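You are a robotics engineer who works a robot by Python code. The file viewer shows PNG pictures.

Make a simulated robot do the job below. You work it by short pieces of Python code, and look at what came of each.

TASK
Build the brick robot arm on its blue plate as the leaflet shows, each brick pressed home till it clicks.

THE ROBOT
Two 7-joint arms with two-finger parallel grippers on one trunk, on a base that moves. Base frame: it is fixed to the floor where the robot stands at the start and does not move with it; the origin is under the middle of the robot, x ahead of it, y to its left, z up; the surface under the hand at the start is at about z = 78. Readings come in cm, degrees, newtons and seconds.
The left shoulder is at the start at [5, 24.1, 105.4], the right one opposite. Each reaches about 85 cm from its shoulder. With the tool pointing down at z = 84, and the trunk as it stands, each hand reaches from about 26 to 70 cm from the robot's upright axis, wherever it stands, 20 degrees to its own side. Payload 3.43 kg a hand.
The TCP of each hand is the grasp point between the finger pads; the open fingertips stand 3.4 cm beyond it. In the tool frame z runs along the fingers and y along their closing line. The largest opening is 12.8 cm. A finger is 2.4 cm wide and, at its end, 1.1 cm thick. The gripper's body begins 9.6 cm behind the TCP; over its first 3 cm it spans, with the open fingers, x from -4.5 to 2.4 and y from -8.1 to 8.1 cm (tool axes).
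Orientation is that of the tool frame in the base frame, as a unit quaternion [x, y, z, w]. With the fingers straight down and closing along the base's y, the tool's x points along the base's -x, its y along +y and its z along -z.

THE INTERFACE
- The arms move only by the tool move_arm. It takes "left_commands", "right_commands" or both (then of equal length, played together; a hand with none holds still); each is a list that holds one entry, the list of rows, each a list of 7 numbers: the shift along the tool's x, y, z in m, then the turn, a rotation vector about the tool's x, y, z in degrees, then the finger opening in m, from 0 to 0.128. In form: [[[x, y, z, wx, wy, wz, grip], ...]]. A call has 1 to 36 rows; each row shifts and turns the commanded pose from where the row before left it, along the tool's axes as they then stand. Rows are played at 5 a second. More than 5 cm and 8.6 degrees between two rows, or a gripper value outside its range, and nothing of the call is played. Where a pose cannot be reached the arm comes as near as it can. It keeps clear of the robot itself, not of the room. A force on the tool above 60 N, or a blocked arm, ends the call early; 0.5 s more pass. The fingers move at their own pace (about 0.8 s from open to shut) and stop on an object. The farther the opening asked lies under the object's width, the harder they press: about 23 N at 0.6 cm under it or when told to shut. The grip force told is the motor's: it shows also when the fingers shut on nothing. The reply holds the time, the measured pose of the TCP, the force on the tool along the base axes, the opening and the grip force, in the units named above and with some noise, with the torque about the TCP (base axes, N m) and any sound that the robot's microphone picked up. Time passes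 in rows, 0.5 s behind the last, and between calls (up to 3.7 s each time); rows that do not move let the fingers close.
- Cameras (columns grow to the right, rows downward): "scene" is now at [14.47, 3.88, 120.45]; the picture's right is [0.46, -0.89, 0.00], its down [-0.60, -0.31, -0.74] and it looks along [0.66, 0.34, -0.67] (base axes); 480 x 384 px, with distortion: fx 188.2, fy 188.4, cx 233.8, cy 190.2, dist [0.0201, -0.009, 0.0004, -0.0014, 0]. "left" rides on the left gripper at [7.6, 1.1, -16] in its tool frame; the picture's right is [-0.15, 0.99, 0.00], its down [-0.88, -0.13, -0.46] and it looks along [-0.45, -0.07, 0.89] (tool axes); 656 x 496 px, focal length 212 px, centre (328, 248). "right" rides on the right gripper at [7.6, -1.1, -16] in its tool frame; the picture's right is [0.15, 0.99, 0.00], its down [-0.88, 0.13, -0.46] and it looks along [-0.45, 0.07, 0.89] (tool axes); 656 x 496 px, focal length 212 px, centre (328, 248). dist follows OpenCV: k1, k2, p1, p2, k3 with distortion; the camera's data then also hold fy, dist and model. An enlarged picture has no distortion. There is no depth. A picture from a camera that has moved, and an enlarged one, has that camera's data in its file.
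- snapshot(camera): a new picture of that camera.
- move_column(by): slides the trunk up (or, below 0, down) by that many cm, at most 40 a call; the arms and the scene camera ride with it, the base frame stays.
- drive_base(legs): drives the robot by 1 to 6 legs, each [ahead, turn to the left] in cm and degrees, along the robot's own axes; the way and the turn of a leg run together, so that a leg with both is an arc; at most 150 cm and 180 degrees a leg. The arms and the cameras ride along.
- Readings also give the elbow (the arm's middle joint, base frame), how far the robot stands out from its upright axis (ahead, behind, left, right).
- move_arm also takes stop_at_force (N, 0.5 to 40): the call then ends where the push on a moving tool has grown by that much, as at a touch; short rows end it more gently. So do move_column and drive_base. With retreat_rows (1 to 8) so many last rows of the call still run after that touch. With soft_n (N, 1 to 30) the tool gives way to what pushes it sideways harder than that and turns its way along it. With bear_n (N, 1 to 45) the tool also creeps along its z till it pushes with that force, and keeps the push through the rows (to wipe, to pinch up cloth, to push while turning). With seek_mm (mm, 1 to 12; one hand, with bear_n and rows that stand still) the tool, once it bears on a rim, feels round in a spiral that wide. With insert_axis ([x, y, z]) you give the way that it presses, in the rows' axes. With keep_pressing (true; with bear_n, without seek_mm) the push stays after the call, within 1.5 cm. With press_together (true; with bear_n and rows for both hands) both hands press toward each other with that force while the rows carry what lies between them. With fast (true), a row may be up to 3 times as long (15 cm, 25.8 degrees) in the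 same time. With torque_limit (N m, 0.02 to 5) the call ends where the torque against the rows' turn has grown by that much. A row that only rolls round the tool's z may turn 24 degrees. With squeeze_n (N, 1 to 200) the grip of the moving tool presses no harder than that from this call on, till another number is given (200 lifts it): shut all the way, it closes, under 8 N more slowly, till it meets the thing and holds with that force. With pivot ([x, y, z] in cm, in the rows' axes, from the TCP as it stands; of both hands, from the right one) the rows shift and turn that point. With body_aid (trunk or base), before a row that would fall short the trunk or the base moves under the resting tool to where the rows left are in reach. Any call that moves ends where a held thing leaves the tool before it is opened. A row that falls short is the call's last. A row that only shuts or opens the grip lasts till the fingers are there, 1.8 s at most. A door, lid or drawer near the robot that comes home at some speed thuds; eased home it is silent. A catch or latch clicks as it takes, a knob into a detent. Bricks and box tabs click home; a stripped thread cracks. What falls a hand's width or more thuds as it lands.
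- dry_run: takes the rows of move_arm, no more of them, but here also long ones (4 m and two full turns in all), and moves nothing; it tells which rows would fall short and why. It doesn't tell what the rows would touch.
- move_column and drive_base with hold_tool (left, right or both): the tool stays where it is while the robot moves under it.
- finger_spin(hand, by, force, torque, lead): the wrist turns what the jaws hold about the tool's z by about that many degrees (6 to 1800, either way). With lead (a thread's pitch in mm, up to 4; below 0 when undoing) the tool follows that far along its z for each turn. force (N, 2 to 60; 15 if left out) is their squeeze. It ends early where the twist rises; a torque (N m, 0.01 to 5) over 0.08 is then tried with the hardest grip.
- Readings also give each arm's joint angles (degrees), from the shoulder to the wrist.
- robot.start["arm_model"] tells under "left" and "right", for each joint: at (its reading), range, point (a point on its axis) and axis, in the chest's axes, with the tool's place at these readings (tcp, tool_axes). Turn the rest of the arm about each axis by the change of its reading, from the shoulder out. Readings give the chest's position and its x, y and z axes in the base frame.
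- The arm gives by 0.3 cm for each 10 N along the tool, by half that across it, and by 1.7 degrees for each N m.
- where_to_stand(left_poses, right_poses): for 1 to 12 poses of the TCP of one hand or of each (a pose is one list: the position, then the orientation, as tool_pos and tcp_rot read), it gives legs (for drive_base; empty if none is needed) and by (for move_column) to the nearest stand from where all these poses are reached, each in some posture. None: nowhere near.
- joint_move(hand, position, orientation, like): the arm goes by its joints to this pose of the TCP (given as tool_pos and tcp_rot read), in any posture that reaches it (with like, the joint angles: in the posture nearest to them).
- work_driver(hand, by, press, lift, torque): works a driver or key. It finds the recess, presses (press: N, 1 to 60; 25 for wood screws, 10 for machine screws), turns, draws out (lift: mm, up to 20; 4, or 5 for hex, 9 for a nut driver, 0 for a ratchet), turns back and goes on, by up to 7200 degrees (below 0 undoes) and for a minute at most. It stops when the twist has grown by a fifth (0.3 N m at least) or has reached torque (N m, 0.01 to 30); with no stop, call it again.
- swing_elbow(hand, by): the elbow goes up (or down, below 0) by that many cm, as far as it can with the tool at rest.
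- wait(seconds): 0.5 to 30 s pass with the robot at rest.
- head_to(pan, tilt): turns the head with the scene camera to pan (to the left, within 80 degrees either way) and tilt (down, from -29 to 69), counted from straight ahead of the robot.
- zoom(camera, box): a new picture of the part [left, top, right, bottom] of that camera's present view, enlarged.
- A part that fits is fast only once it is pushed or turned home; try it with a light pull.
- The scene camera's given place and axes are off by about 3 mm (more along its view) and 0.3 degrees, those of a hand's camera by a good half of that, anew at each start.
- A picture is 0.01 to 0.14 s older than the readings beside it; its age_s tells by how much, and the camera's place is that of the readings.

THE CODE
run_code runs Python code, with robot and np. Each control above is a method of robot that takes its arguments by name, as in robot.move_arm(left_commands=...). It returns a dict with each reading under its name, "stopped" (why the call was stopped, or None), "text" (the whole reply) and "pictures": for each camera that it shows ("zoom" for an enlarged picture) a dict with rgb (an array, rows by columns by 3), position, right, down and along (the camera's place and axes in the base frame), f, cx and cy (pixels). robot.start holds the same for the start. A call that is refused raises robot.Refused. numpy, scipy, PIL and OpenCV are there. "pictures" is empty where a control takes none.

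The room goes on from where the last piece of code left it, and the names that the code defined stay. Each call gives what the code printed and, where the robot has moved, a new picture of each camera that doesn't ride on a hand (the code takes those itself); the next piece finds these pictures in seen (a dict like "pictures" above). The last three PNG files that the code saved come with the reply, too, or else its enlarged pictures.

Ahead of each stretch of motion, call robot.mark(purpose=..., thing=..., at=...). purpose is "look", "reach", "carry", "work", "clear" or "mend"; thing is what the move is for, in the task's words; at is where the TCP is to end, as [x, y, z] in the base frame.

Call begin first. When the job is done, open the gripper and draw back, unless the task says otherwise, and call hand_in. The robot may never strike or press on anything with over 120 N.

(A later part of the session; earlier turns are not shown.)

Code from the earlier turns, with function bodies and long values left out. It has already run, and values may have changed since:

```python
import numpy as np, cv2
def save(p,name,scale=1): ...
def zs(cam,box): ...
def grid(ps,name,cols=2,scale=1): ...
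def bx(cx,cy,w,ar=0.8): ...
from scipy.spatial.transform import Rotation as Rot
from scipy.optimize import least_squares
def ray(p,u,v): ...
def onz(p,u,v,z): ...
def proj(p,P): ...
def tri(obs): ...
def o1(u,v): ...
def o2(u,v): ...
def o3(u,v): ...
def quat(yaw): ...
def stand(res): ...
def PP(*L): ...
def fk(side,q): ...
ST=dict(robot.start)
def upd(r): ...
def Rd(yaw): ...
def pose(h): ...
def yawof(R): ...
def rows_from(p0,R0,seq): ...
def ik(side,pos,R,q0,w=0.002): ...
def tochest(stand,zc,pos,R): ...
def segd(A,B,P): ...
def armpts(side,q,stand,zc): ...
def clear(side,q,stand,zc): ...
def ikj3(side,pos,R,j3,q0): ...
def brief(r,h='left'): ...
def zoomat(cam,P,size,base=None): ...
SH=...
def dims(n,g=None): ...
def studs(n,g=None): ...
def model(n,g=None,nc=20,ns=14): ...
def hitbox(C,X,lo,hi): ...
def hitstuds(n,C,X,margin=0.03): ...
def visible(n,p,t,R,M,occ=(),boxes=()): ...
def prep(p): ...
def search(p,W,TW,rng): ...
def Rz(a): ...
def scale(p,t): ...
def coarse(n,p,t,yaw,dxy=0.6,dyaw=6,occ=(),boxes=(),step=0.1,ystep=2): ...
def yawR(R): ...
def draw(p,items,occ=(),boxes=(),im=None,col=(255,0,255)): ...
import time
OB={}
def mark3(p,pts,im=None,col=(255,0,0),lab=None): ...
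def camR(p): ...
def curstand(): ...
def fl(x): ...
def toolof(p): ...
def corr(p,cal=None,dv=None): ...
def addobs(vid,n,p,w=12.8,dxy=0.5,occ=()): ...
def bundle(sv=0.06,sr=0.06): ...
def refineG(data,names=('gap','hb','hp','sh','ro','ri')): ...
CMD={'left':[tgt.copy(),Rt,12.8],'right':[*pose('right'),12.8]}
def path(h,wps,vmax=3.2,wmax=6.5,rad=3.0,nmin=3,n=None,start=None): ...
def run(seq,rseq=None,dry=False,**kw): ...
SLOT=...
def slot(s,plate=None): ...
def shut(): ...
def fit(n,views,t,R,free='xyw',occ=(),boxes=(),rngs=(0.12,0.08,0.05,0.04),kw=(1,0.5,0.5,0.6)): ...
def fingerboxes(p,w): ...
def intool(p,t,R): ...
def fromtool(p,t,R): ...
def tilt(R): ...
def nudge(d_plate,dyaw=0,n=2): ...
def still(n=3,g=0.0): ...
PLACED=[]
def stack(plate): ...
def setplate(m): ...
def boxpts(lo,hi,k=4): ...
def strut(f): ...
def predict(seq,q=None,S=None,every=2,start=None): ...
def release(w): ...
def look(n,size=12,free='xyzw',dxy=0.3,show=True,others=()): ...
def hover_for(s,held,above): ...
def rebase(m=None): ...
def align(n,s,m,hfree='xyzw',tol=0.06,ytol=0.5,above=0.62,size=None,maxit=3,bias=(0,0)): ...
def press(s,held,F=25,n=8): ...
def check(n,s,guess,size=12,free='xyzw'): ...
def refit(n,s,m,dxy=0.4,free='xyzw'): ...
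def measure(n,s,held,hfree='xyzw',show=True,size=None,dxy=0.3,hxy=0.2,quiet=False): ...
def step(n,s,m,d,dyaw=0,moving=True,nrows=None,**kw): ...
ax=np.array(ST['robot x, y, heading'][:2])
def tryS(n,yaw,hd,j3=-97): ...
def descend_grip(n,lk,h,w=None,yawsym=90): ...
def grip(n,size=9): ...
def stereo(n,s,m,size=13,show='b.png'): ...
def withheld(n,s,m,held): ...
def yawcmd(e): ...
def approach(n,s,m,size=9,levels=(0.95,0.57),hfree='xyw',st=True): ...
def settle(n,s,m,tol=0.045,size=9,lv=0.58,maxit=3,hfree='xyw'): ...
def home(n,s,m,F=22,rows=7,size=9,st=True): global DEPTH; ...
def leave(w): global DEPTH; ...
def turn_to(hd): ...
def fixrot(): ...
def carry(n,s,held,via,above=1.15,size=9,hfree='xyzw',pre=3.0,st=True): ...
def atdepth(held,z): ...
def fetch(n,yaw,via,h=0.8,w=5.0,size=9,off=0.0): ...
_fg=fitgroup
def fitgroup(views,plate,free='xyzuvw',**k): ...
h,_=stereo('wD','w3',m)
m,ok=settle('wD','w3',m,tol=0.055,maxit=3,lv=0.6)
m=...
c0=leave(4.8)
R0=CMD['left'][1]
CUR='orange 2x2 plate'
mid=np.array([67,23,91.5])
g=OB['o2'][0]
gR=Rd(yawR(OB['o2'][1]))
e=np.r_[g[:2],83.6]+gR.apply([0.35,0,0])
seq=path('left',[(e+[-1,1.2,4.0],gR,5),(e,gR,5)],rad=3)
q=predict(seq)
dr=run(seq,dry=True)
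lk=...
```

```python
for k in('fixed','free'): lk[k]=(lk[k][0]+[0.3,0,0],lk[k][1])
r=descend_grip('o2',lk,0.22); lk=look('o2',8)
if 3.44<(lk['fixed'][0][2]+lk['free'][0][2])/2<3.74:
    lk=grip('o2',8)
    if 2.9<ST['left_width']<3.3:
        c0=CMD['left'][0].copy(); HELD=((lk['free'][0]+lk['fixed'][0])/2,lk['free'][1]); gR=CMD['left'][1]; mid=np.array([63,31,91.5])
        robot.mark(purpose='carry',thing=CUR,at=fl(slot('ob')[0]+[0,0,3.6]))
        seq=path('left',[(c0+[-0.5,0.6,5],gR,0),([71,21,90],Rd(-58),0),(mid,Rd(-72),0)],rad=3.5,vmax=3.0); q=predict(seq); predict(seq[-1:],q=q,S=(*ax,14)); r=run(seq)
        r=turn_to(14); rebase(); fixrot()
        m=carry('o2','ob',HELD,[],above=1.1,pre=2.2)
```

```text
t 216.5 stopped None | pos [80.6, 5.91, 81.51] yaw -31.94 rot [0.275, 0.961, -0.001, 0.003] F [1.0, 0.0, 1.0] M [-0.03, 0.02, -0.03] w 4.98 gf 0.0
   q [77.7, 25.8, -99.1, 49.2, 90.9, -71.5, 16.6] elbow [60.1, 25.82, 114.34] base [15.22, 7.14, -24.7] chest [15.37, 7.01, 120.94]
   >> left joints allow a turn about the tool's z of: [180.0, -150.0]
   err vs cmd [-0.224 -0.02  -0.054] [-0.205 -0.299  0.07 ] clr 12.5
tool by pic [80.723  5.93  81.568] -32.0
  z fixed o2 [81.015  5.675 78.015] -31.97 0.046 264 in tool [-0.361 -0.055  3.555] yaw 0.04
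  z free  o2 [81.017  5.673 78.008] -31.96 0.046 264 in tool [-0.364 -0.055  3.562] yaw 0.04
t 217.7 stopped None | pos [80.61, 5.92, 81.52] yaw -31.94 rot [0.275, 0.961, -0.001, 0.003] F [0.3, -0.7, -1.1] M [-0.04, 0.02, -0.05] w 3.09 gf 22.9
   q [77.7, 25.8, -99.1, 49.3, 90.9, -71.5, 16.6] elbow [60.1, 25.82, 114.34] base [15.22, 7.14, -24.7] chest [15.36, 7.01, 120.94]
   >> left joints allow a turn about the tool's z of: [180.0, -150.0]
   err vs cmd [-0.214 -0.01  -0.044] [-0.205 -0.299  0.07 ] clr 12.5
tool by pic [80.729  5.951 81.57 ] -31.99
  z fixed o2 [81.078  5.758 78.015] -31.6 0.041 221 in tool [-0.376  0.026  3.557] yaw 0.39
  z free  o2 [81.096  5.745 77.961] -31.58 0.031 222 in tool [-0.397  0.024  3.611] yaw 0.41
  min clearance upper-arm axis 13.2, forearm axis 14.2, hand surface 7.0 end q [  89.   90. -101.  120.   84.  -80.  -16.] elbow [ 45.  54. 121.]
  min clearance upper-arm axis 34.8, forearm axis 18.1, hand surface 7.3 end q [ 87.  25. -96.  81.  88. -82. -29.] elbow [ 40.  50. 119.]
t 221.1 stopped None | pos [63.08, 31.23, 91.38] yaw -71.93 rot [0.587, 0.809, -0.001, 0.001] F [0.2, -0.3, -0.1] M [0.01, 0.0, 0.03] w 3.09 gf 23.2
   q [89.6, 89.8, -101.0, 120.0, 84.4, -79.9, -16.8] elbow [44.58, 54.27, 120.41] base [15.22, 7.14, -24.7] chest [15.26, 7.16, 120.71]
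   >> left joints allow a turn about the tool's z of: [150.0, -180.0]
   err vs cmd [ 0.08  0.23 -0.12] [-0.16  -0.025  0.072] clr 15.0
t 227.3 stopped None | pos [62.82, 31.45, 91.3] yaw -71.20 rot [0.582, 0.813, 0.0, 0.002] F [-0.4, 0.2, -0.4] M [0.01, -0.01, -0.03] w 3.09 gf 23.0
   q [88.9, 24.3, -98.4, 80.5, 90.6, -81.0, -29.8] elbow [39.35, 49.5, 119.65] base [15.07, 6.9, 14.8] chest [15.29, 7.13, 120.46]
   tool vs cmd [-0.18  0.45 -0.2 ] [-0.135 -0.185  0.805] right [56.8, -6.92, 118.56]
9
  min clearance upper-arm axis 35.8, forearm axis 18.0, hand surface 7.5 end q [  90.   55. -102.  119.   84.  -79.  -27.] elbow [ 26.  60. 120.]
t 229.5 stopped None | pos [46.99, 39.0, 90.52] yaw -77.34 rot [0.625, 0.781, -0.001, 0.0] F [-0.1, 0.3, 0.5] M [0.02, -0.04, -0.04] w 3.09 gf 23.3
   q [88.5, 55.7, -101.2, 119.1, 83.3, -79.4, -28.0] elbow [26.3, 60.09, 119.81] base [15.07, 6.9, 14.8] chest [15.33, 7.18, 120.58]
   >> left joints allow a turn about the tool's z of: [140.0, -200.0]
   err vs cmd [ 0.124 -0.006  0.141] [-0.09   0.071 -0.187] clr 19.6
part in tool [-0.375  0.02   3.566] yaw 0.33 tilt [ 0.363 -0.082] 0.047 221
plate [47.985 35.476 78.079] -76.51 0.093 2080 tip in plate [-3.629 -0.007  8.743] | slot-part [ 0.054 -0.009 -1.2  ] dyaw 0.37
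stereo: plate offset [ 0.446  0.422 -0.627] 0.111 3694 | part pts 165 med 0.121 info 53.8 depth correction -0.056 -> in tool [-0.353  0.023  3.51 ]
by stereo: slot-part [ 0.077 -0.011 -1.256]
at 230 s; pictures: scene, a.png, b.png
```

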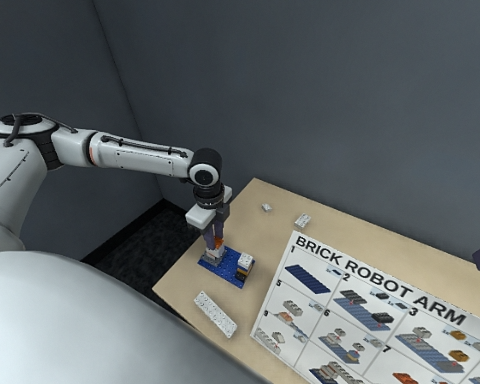

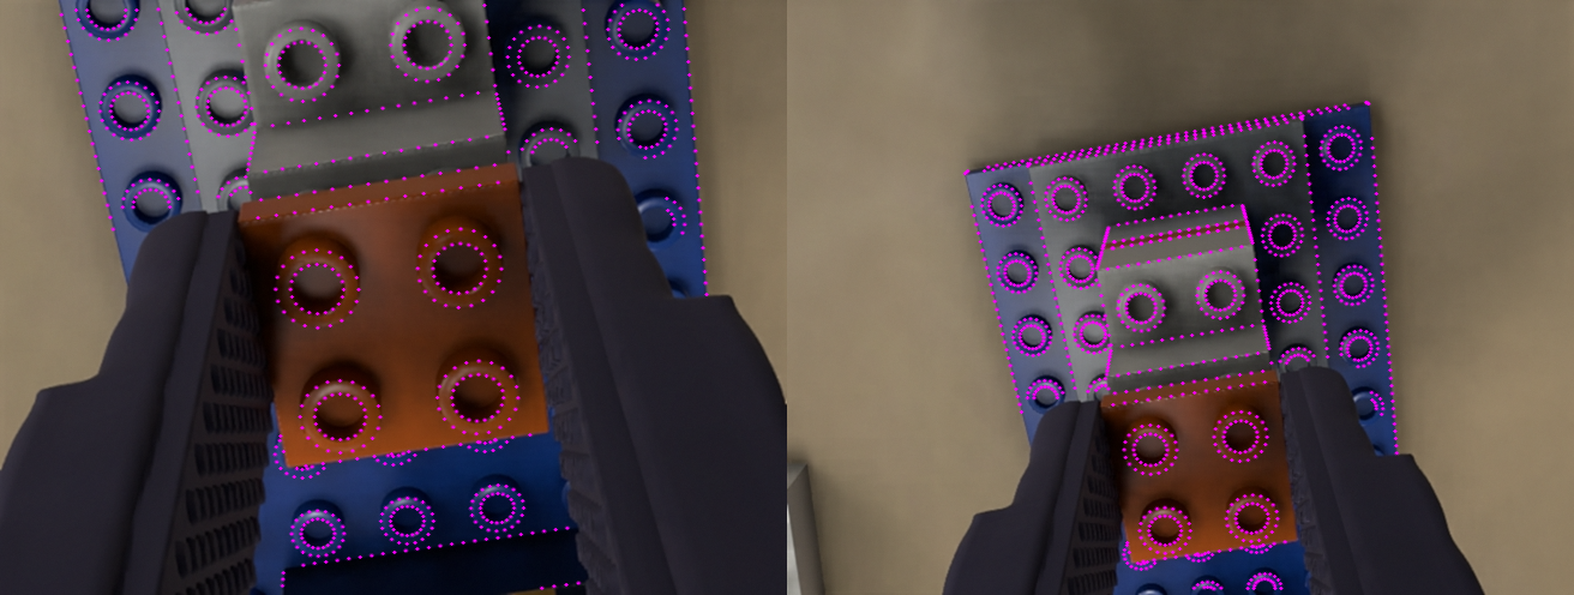

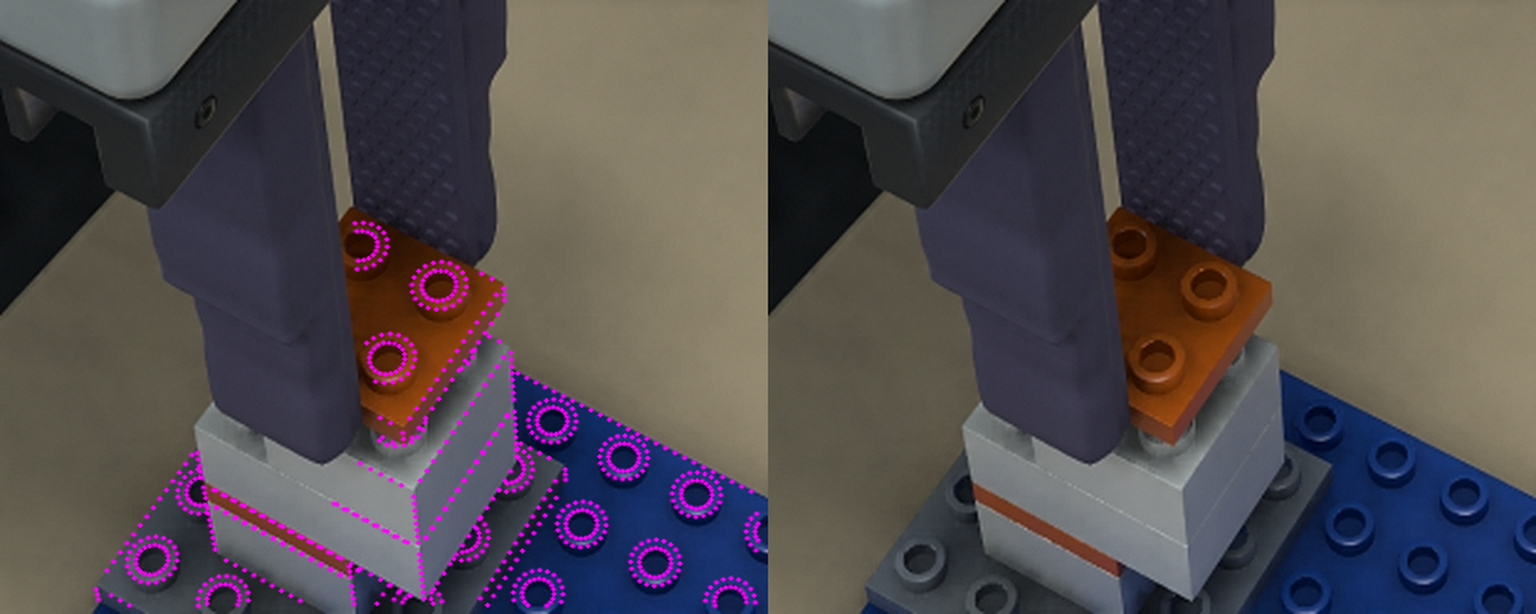

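```python
SOFF=np.array([0.45,0.42,-0.63])
m=withheld('o2','ob',m,atdepth(m['hs'],3.53)); print(m['d'])
m,ok=settle('o2','ob',m,tol=0.055,maxit=3,lv=0.6)
if ok: m,click=home('o2','ob',m,F=16,rows=7)
```

```text
[ 0.069 -0.011 -1.236]
t 230.4 stopped None | pos [46.84, 38.89, 89.89] yaw -76.76 rot [0.621, 0.784, -0.003, 0.001] F [0.9, -0.2, 0.8] M [0.0, -0.01, -0.02] w 3.09 gf 22.8
   q [87.7, 55.6, -101.5, 119.0, 82.6, -78.8, -27.3] elbow [26.24, 60.05, 119.5] base [15.07, 6.9, 14.8] chest [15.34, 7.18, 120.58]
   >> left joints allow a turn about the tool's z of: [140.0, -200.0]
   err vs cmd [-0.252 -0.044 -0.   ] [-0.34   0.124  0.112] clr 19.5
part in tool [-0.364  0.02   3.53 ] yaw 0.36 tilt [ 0.363 -0.082] 0.043 222
plate [47.787 35.514 78.125] -76.51 0.083 2138 tip in plate [-3.566 -0.107  8.128] | slot-part [ 0.004  0.089 -0.621] dyaw -0.08
   commanded [ 0.069 -0.011 -0.636] achieved [ 0.063 -0.101 -0.616] dq [-0.8 -0.1 -0.3 -0.1 -0.7  0.6  0.7]
t 230.9 stopped None | pos [47.04, 39.04, 89.85] yaw -76.76 rot [0.621, 0.784, -0.002, 0.0] F [-0.6, -0.9, 0.4] M [0.07, -0.03, -0.03] w 3.09 gf 23.3
   q [87.6, 55.2, -101.5, 118.6, 82.5, -78.8, -27.3] elbow [26.64, 60.14, 119.33] base [15.07, 6.9, 14.8] chest [15.35, 7.18, 120.58]
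   >> left joints allow a turn about the tool's z of: [140.0, -200.0]
   err vs cmd [ 0.085  0.099 -0.078] [-0.179  0.142  0.112] clr 19.4
part in tool [-0.363  0.02   3.53 ] yaw 0.32 tilt [ 0.363 -0.082] 0.049 220
plate [47.842 35.512 78.017] -76.59 0.085 2116 tip in plate [-3.493  0.041  8.063] | slot-part [-0.069 -0.059 -0.556] dyaw -0.11
   commanded [0.004 0.089 0.   ] achieved [ 0.073  0.148 -0.065] dq [-0.1 -0.4  0.  -0.4 -0.1  0.   0. ]
t 231.4 stopped None | pos [46.99, 38.9, 89.77] yaw -76.76 rot [0.621, 0.784, -0.002, 0.0] F [-0.6, 0.0, -0.2] M [-0.01, 0.02, 0.0] w 3.09 gf 22.8
   q [87.5, 55.2, -101.5, 118.6, 82.4, -78.6, -27.3] elbow [26.54, 60.04, 119.7] base [15.07, 6.9, 14.8] chest [15.34, 7.18, 120.58]
   >> left joints allow a turn about the tool's z of: [140.0, -200.0]
   err vs cmd [-0.006 -0.131 -0.051] [-0.179  0.142  0.112] clr 19.4
part in tool [-0.364  0.019  3.53 ] yaw 0.35 tilt [ 0.363 -0.082] 0.044 220
plate [47.865 35.477 78.108] -76.71 0.085 2136 tip in plate [-3.477  0.04   7.964] | slot-part [-0.085 -0.057 -0.458] dyaw -0.18
   commanded [-0.069 -0.059  0.   ] achieved [ 0.016 -0.001 -0.098] dq [-0.1  0.   0.   0.  -0.1  0.2  0. ]
at 231 s; pictures: scene, a.png
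```

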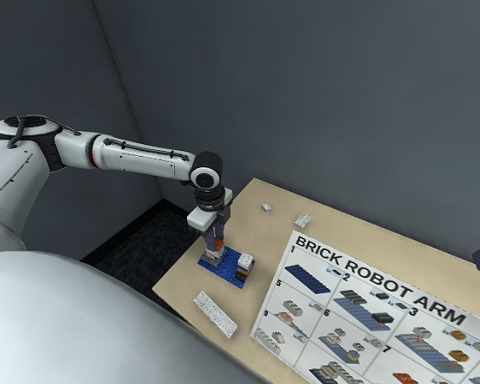

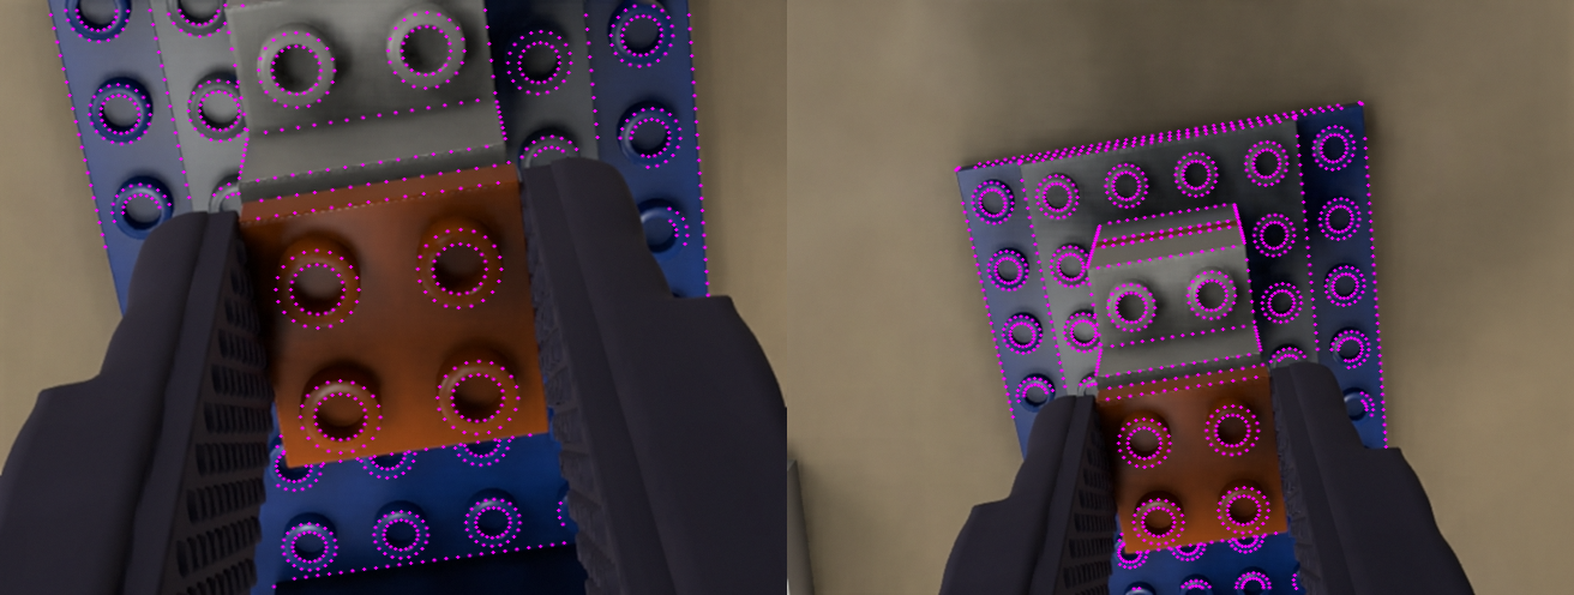

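```python
m,ok=settle('o2','ob',m,tol=0.06,maxit=3,lv=0.62)
if ok: m,click=home('o2','ob',m,F=16,rows=7)
```

```text
t 232.0 stopped None | pos [46.84, 39.1, 89.86] yaw -76.76 rot [0.621, 0.784, -0.002, 0.0] F [-0.4, 0.3, 0.3] M [-0.02, -0.03, 0.03] w 3.09 gf 23.3
   q [87.6, 55.6, -101.4, 118.8, 82.5, -78.8, -27.4] elbow [26.29, 59.92, 119.3] base [15.07, 6.9, 14.8] chest [15.34, 7.18, 120.58]
   >> left joints allow a turn about the tool's z of: [140.0, -200.0]
   err vs cmd [-0.152  0.146 -0.08 ] [-0.179  0.142  0.112] clr 19.6
part in tool [-0.364  0.019  3.53 ] yaw 0.37 tilt [ 0.363 -0.082] 0.041 221
plate [47.774 35.452 78.053] -76.56 0.083 2146 tip in plate [-3.616 -0.04   8.081] | slot-part [ 0.054  0.022 -0.574] dyaw -0.21
   commanded [-0.085 -0.057  0.162] achieved [-0.139 -0.08   0.116] dq [ 0.1  0.4  0.1  0.2  0.1 -0.2 -0.1]
t 233.5 stopped None | pos [46.87, 38.99, 89.29] yaw -76.76 rot [0.621, 0.784, -0.001, 0.001] F [-3.8, 1.8, 16.0] M [0.1, 0.13, 0.02] w 3.09 gf 22.7
   q [86.7, 55.2, -101.7, 118.4, 81.4, -78.2, -27.2] elbow [26.47, 60.3, 119.22] base [15.07, 6.91, 14.8] chest [15.23, 6.92, 120.58]
   >> left joints allow a turn about the tool's z of: [140.0, -200.0] | heard: click
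   mean force [-2.34, 0.94, 11.45]
part in tool [-0.365  0.019  3.53 ] yaw 0.31 tilt [ 0.363 -0.082] 0.071 221
plate [47.789 35.652 78.017] -76.59 0.082 2217 tip in plate [-3.537 -0.031  7.459] | slot-part [-0.026  0.014  0.048] dyaw -0.07
stereo: plate offset [ 0.645  0.281 -0.581] 0.107 3694 | part pts 157 med 0.203 info 43.8 depth correction 0.030 -> in tool [-0.377  0.018  3.56 ]
by stereo: slot-part [-0.039  0.015  0.078]
at 234 s; pictures: scene, a.png, b.png
```

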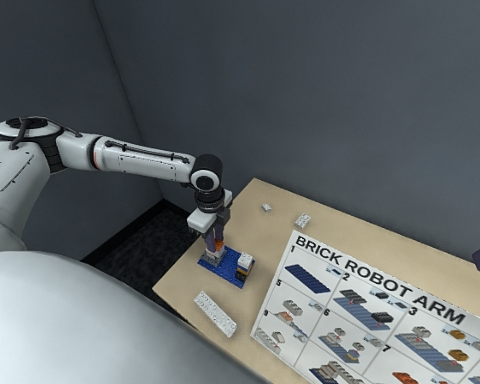

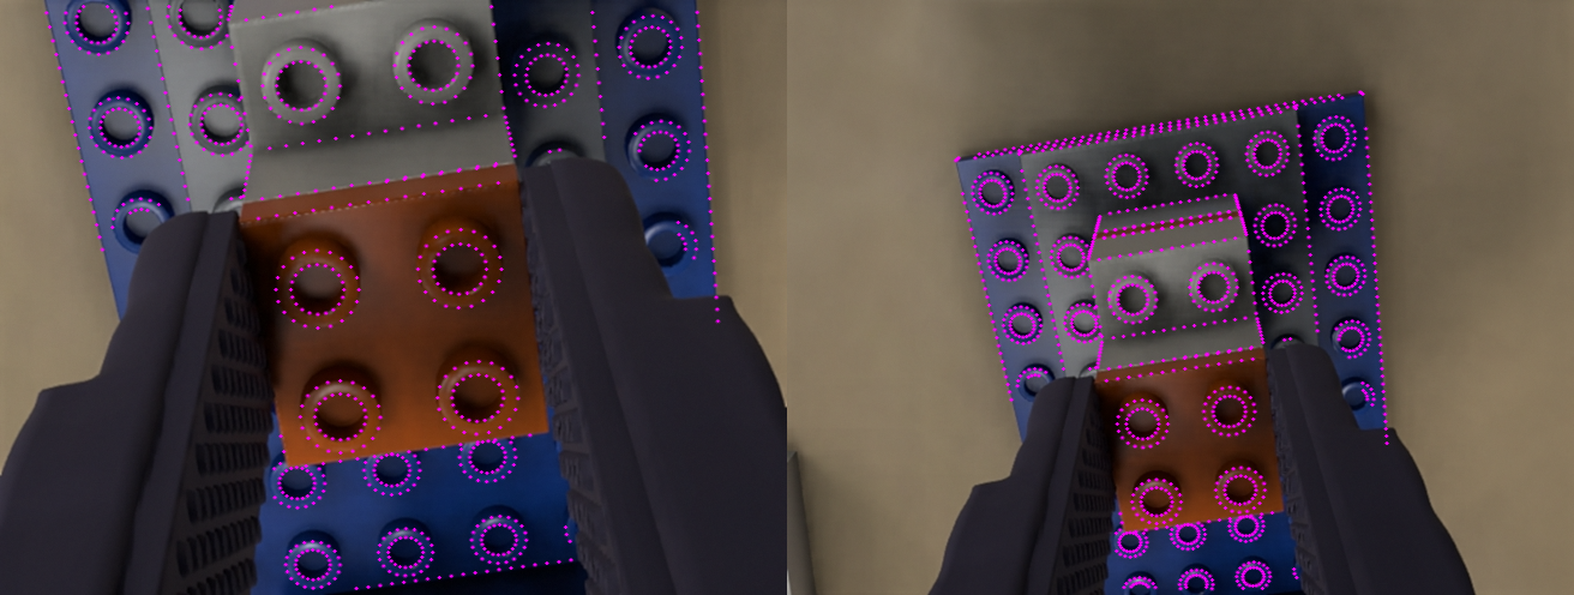

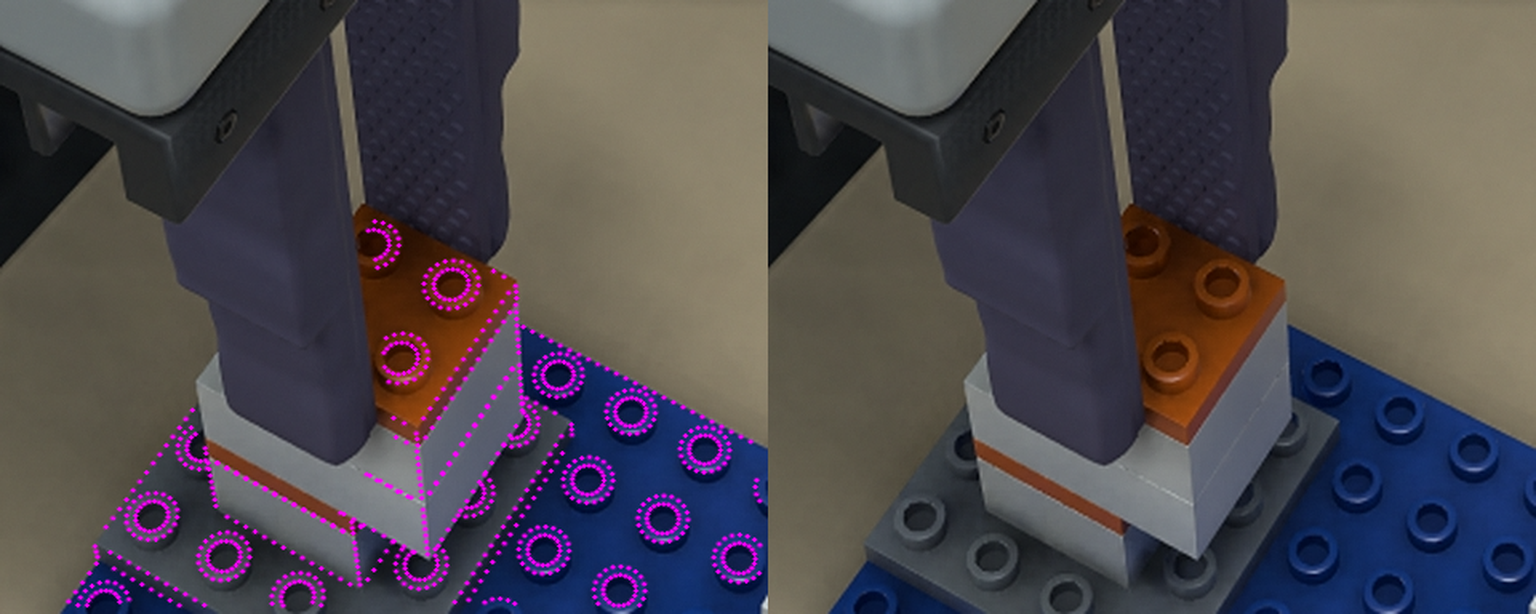

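```python
PLACED.append(('o2','ob'))
c0=leave(4.8); y0=yawof(CMD['left'][1])
CUR='white 2x8 brick'
lk=fetch('w28',yawR(OB['w28'][1])-180,[(c0+[0,0,2.8],y0),([38,31.5,90.5],-85)],size=18)
```

```text
t 235.4 stopped None | pos [47.0, 38.99, 89.31] yaw -76.76 rot [0.621, 0.784, -0.002, 0.001] F [-0.8, -0.4, -0.5] M [-0.01, 0.02, -0.03] w 4.76 gf 0.1
   q [86.7, 55.3, -101.5, 118.3, 81.7, -78.3, -27.5] elbow [26.39, 60.16, 119.14] base [15.07, 6.9, 14.8] chest [15.35, 7.01, 120.68]
   >> left joints allow a turn about the tool's z of: [140.0, -200.0]
11
  min clearance upper-arm axis 40.2, forearm axis 17.5, hand surface 6.6 end q [  74.   43. -111.  136.   58.  -78.   -3.] elbow [ 31.  56. 113.]
t 238.1 stopped None | pos [35.5, 27.54, 82.34] yaw -87.00 rot [0.688, 0.725, 0.0, 0.003] F [0.5, 0.3, -0.1] M [-0.01, -0.01, 0.01] w 4.98 gf 0.1
   q [73.7, 42.9, -111.0, 136.7, 57.7, -77.8, -2.1] elbow [31.1, 56.5, 113.18] base [15.07, 6.9, 14.8] chest [15.32, 7.15, 120.55]
   >> left joints allow a turn about the tool's z of: [190.0, -210.0]
   err vs cmd [-0.001 -0.075  0.14 ] [-0.237 -0.249  0.199] clr 10.4
tool by pic [35.564 27.511 82.211] -87.05
  z fixed w28 [35.55  27.614 78.015] 92.7 0.103 808 in tool [ 0.128 -0.021  4.196] yaw 179.75
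  z free  w28 [35.553 27.636 78.093] 92.7 0.057 816 in tool [ 0.149 -0.016  4.118] yaw 179.75
t 238.8 stopped None | pos [35.5, 27.54, 82.36] yaw -87.00 rot [0.688, 0.725, 0.0, 0.003] F [-0.9, -0.2, 0.2] M [-0.04, 0.02, -0.01] w 3.1 gf 23.0
   q [73.8, 42.9, -111.0, 136.7, 57.7, -77.8, -2.1] elbow [31.1, 56.5, 113.18] base [15.07, 6.9, 14.8] chest [15.32, 7.15, 120.55]
   >> left joints allow a turn about the tool's z of: [190.0, -210.0]
   err vs cmd [-0.032  0.014  0.084] [-0.237 -0.249  0.199] clr 10.4
tool by pic [35.562 27.512 82.221] -87.05
  z fixed w28 [35.585 27.63  78.015] 92.73 0.112 769 in tool [0.142 0.014 4.205] yaw 179.78
  z free  w28 [35.589 27.654 78.097] 92.71 0.068 774 in tool [0.165 0.02  4.123] yaw 179.76
at 239 s; pictures: scene, a.png
```

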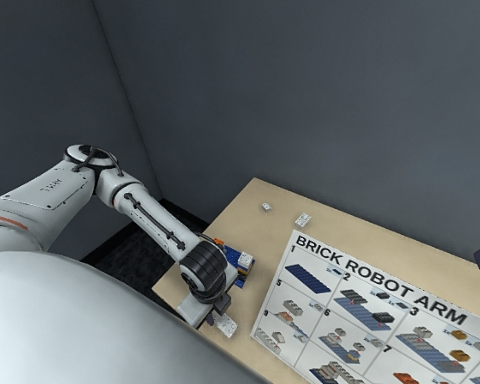

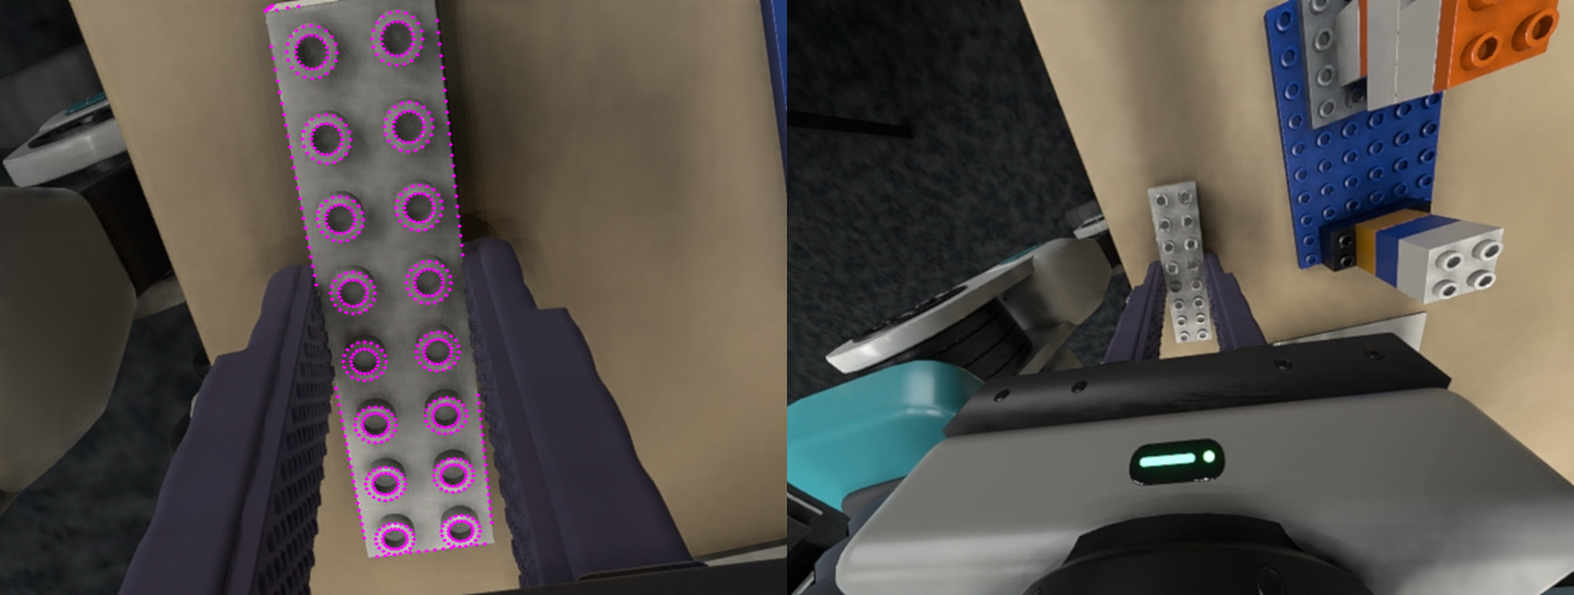

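```python
c0=CMD['left'][0].copy(); HELD=lk['free']
m=carry('w28','w28',HELD,[(c0+[0.5,0.5,5],-87),([40.5,31,94],-81)],above=1.15,pre=2.4,size=21,hfree='xyzuvw',st=False)
h,_=stereo('w28','w28',m,size=19); print(withheld('w28','w28',m,h)['d'])
def reltilt(m):
    tb,Rb=fromtool(m['p1'],*m['held']); return np.degrees((m['plate'][1].inv()*Rb).apply([0,0,1])[:2])
print('tilt of brick against plate',reltilt(m))
```

```text
11
  min clearance upper-arm axis 40.3, forearm axis 17.8, hand surface 6.7 end q [ 87.  46. -97. 118.  84. -83. -19.] elbow [ 31.  58. 119.]
t 241.3 stopped None | pos [48.0, 33.93, 91.48] yaw -76.51 rot [0.619, 0.785, 0.001, 0.001] F [1.1, -0.1, 0.3] M [0.04, -0.01, 0.01] w 3.1 gf 22.6
   q [87.6, 47.1, -98.2, 119.0, 83.6, -82.1, -18.8] elbow [30.77, 58.26, 119.25] base [15.07, 6.9, 14.8] chest [15.42, 7.03, 120.75]
   >> left joints allow a turn about the tool's z of: [150.0, -190.0]
   err vs cmd [-0.18   0.    -0.128] [ 0.019 -0.161 -0.164] clr 14.3
part in tool [0.16  0.03  4.137] yaw 179.74 tilt [ 0.23  -0.157] 0.07 808
plate [47.913 35.522 77.97 ] -76.63 0.126 2382 tip in plate [ 1.577 -0.182  9.9  ] | slot-part [ 0.183  0.152 -1.142] dyaw 0.24
stereo: plate offset [ 0.616  0.458 -0.57 ] 0.106 4272 | part pts 497 med 0.437 info 37.7 depth correction 0.041 -> in tool [0.145 0.029 4.179]
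[ 0.168  0.154 -1.101]
tilt of brick against plate [ 0.201 -0.077]
at 241 s; pictures: scene, a.png, b.png
```

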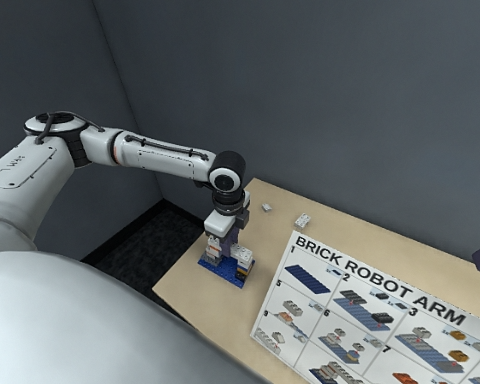

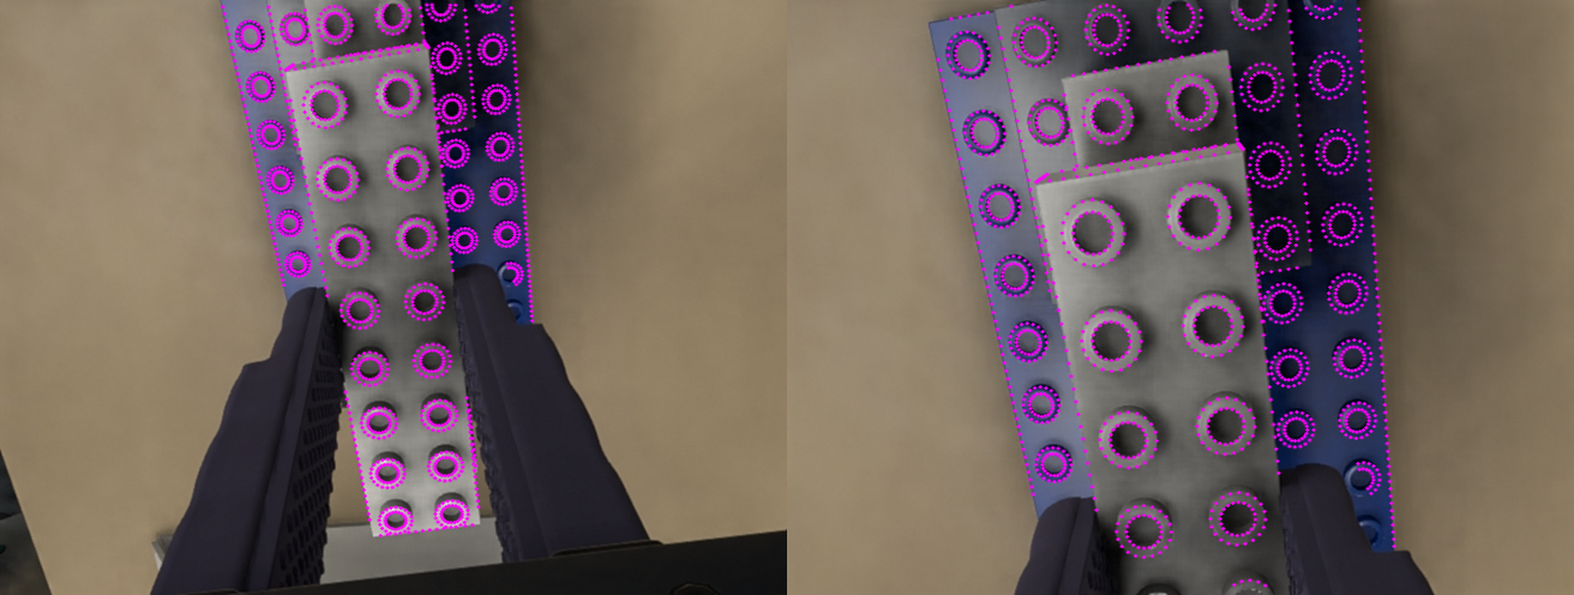

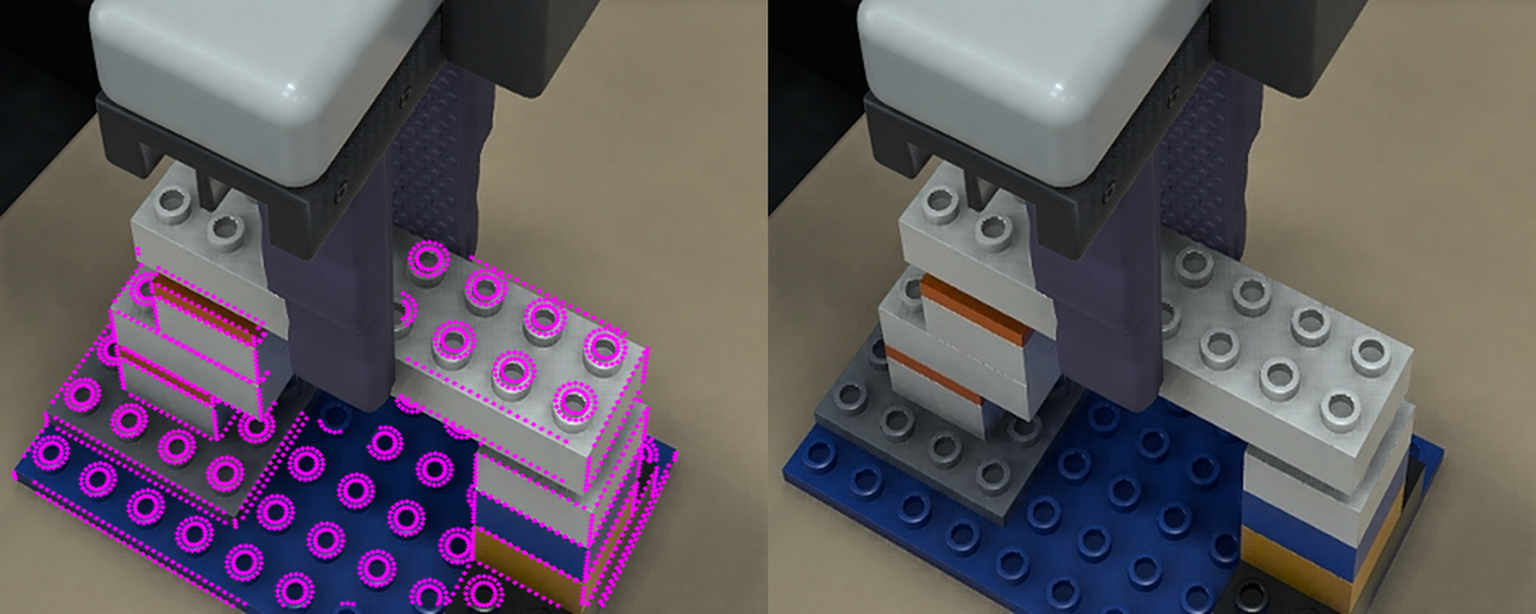

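```python
def handboxes(t_,R_,w):
    return [(t_,R_,(-1.35,w/2,-10),(1.35,w/2+1.7,3.5)),(t_,R_,(-1.35,-w/2-1.7,-10),(1.35,-w/2,3.5)),(t_,R_,(-2.7,-7.5,-14.3),(2.7,7.5,-9.3)),(t_,R_,(-4.7,-2.5,-14.3),(0,2.5,-8.5)),(t_,R_,(-4.5,-4.5,-28),(12,4.5,-14))]
def joint(n,s,m,hz,sz,scene0=None,rngs=(0.15,0.12,0.08,0.05,0.04),show=True,free=(0,1,2,3,4,5)):
    tp,Rp=m['plate']; w=ST['left_width']; tb,Rb=fromtool(m['p1'],*m['held']); t_,R_=toolof(m['p1'])
    B=[Rp.inv().apply(tb-tp),Rp.inv()*Rb]; TL=[Rp.inv().apply(t_-tp),Rp.inv()*R_]
    pa=corr(robot.snapshot(camera='left')['pictures']['left']); base=robot.snapshot(camera='scene')['pictures']['scene']
    HV=[corr(zoomat('left',tp+Rp.apply(c),z,pa)) for c,z in hz]; SV=[zoomat('scene',tp+SOFF+Rp.apply(c),z,base) for c,z in sz]
    if scene0 is None:
        R0=Rz(yawR(Rp)); t,a=coarse('plate',SV[0],tp+SOFF,yawR(Rp),dxy=0.35,dyaw=0,occ=stack((tp+SOFF,R0))[1:]+[(n,tb+SOFF,Rb)],boxes=handboxes(t_+SOFF,R_,w),step=0.05); scene0=(t,R0)
    C=[[tp,Rp],list(scene0)]; loc=stack((np.zeros(3),Rz(0))); Ms={k:model(k,ns=16,nc=16) for k in [l[0] for l in loc]+[n]}; kw=np.array((1,0.5,0.5,0.6))
    wk={k:(0.6 if k in('plate','gray') else 1) for k in Ms}
    for rg in rngs:
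        obs=[]
        for ci,V in enumerate((HV,SV)):
            t,R=C[ci]; al=[(k,t+R.apply(a),R*b) for k,a,b in loc+[(n,*B)]]
            bx_=fingerboxes(V[0],w) if ci==0 else handboxes(t+R.apply(TL[0]),R*TL[1],w)
            for (k,tn,Rn),(_,tl,Rl) in zip(al,loc+[(n,*B)]):
                M=Ms[k]
                for p in V:
                    v=visible(k,p,tn,Rn,M,[o for o in al if o[0]!=k],bx_)
                    if v.sum()<3: continue
                    q,nr,wt=search(p,Rn.apply(M[0][v])+tn,Rn.apply(M[1][v]),max(2,rg*scale(p,tn)))
                    obs.append((ci,k,p,Rl.apply(M[0][v]) if k==n else Rl.apply(M[0][v])+tl,q,nr,wt/scale(p,tn)*100,kw[M[4][v]]*wk[k]))
        def un(x):
            xb=np.zeros(6); xb[list(free)]=x[12:]
            return [[C[i][0]+x[6*i:6*i+3],Rot.from_rotvec(x[6*i+3:6*i+6],degrees=True)*C[i][1]] for i in(0,1)],B[0]+xb[:3],Rot.from_rotvec(xb[3:],degrees=True)
        def raw(x):
            C2,bt,bR=un(x); return [((proj(p,C2[ci][1].apply(bR.apply(P)+bt if k==n else P)+C2[ci][0])-q)*nr).sum(1)*w_ for ci,k,p,P,q,nr,w_,K in obs]
        K=np.concatenate([o[7] for o in obs]); c=max(rg*25,1.2)
        def f(x):
            r=np.concatenate(raw(x)); return K*np.sign(r)*np.sqrt(np.log1p((r/c)**2)+1e-12)
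        so=least_squares(f,np.zeros(12+len(free)),x_scale=0.05,max_nfev=12); rr=raw(so.x); C,bt,bR=un(so.x); B=[bt,bR*B[1]]
    for ci in(0,1): print(' cam',ci,{k:round(float(np.median(np.abs(np.concatenate([r[o[6]>0] for r,o in zip(rr,obs) if o[0]==ci and o[1]==k]))))/10,2) for k in Ms if any(o[0]==ci and o[1]==k and (o[6]>0).any() for o in obs)},'tilt',tilt(C[ci][1]))
    ts,Rs=slot(s,(np.zeros(3),Rz(0))); sym=360 if n=='slope' else 90 if SH[n][0]==SH[n][1] else 180; dy=(yawR(Rs*B[1].inv())+sym/2)%sym-sym/2
    held=intool(HV[0],C[0][0]+C[0][1].apply(B[0]),C[0][1]*B[1]); t_,R_=toolof(HV[0]); tip=C[0][1].inv().apply(t_+R_.apply([0,0,3.7])-C[0][0])
    print('JOINT slot-part',ts-B[0],'dyaw %.2f'%dy,'tilt',tilt(B[1]),'in tool',held[0])
    if show:
        ims=[]
        for ci,V in enumerate((HV,SV)):
            t,R=C[ci]; al=[(k,t+R.apply(a),R*b) for k,a,b in loc+[(n,*B)]]; bx_=fingerboxes(V[0],w) if ci==0 else handboxes(t+R.apply(TL[0]),R*TL[1],w)
            grid([draw(p,al,occ=al,boxes=bx_) for p in V[-2:]],'ab'[ci]+'.png',2,(1.2,1.6)[ci])
    return dict(d=ts-B[0],dyaw=dy,plate=tuple(C[0]),held=held,p1=HV[0],p2=HV[1],tip=tip,scene=tuple(C[1]),tilt=tilt(B[1]))
HZ=[((-1,0,8),24),((-4,0,7),13),((3,0,10),13)]; SZ=[((0,0,4),24),((-3.5,-1,7),12),((6.5,-1,8),12)]
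t0=time.time(); mj=joint('w28','w28',m,HZ,SZ); print(time.time()-t0)
```

```text
cam 0 {'plate': 0.1, 'gray': 0.12, 'wC': 0.09, 'wA': 0.08, 'wD': 0.07, 'o2': 0.43, 'w28': 0.06} tilt [ 0.304 -0.111]
 cam 1 {'plate': 0.1, 'black': 0.12, 'gray': 0.1, 'yellow': 0.1, 'wB': 0.14, 'o1': 0.11, 'blue': 0.07, 'wC': 0.07, 'wA': 0.04, 'wD': 0.06, 'o2': 0.07, 'w28': 0.06} tilt [ 0.382 -0.018]
JOINT slot-part [ 0.184  0.211 -1.003] dyaw 0.31 tilt [ 0.035 -0.352] in tool [0.152 0.024 4.155]
22.561432123184204
at 241 s; pictures: a.png, b.png
```

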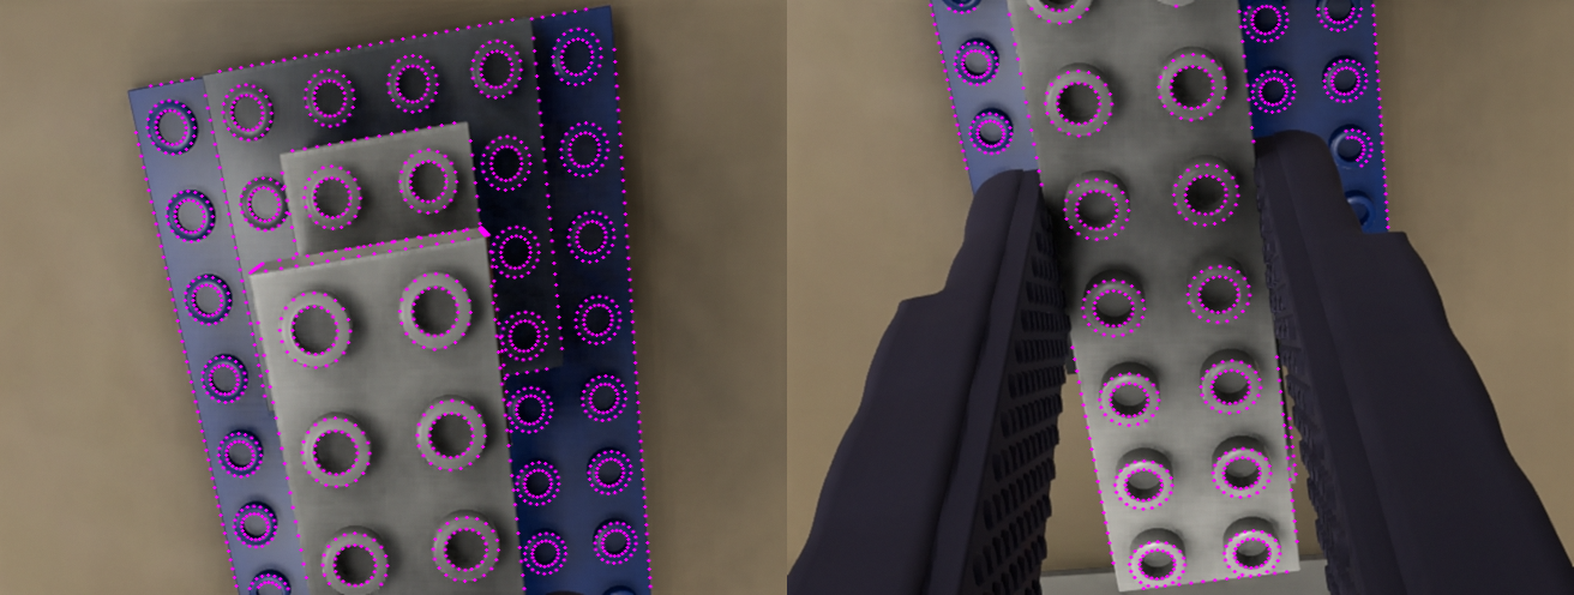

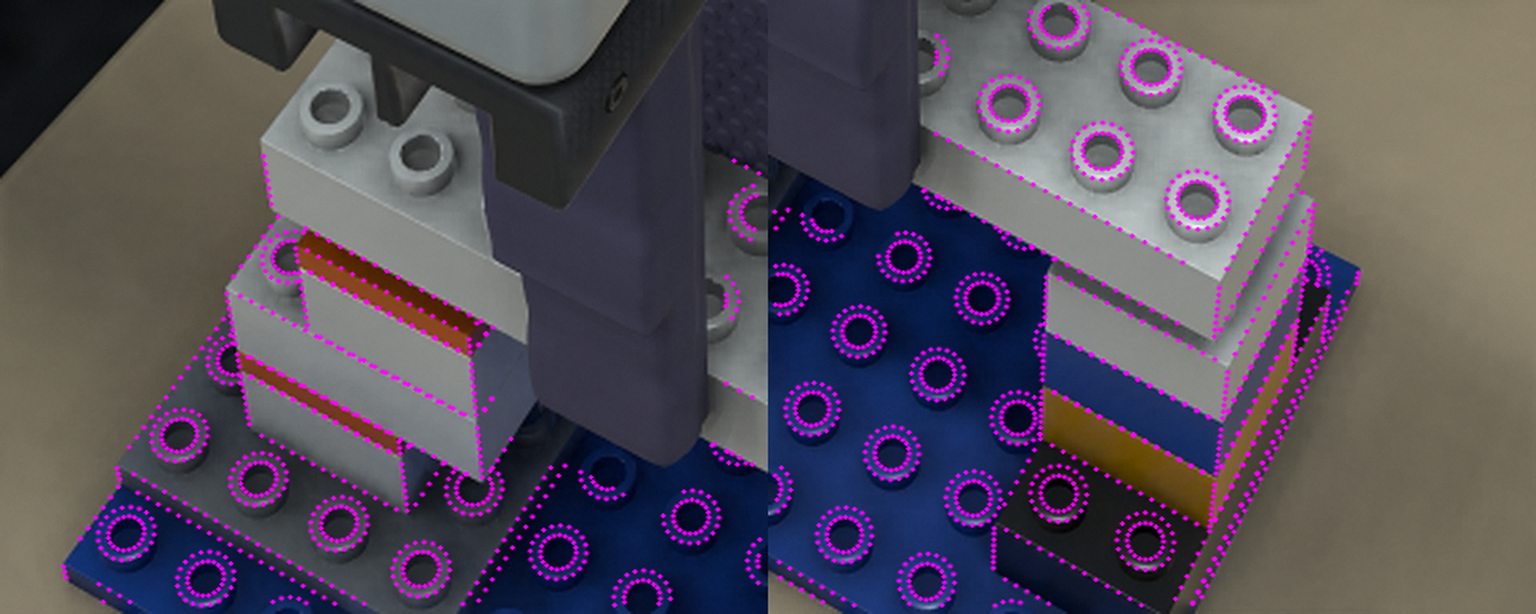

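```python
def jstep(n,s,mj,HZ,SZ,lv=0.62,dyaw=None,gain=1.0):
    setplate(mj); rebase(mj); d=np.r_[mj['d'][:2]*gain,mj['d'][2]+lv]
    if abs(d[2])<0.07: d[2]=0
    nudge(d,(mj['dyaw'] if abs(mj['dyaw'])>0.28 else 0) if dyaw is None else dyaw,n=2)
    pa=corr(robot.snapshot(camera='left')['pictures']['left'])
    tb,Rb=fromtool(pa,*mj['held']); Rp=Rz(yawR(Rb)-SLOT[s][3]+round((yawR(mj['plate'][1])-yawR(Rb)+SLOT[s][3])/90)*90); tp=tb-Rp.apply(np.array(SLOT[s][:3])-(mj['d']-d))
    m0=dict(mj,p1=pa,plate=(tp,Rp)); m2=joint(n,s,m0,HZ,SZ,scene0=mj['scene'],rngs=(0.2,0.15,0.1,0.06,0.04))
    print('   commanded',d,'achieved',mj['d']-m2['d']); setplate(m2); rebase(m2); return m2
mj=jstep('w28','w28',mj,HZ,SZ)
```

```text
t 242.1 stopped None | pos [48.25, 33.84, 91.14] yaw -76.19 rot [0.617, 0.787, 0.001, 0.001] F [-0.7, 0.1, 0.0] M [-0.02, -0.01, -0.01] w 3.1 gf 22.9
   q [87.1, 46.5, -98.3, 118.2, 83.1, -81.7, -18.5] elbow [30.65, 57.7, 119.48] base [15.07, 6.9, 14.8] chest [15.42, 7.04, 120.75]
   >> left joints allow a turn about the tool's z of: [150.0, -190.0]
   err vs cmd [-0.035  0.038 -0.001] [ 0.02  -0.161 -0.149] clr 14.1
 cam 0 {'plate': 0.1, 'black': 0.32, 'gray': 0.13, 'wC': 0.07, 'wA': 0.11, 'o2': 0.15, 'w28': 0.07} tilt [ 0.333 -0.148]
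 cam 1 {'plate': 0.12, 'black': 0.12, 'gray': 0.09, 'yellow': 0.08, 'wB': 0.15, 'o1': 0.11, 'blue': 0.07, 'wC': 0.08, 'wA': 0.03, 'wD': 0.12, 'o2': 0.08, 'w28': 0.06} tilt [ 0.428 -0.02 ]
JOINT slot-part [ 0.014 -0.083 -0.595] dyaw -0.16 tilt [-0.023 -0.415] in tool [0.146 0.023 4.166]
   commanded [ 0.184  0.211 -0.383] achieved [ 0.17   0.294 -0.409]
at 242 s; pictures: scene, a.png, b.png
```

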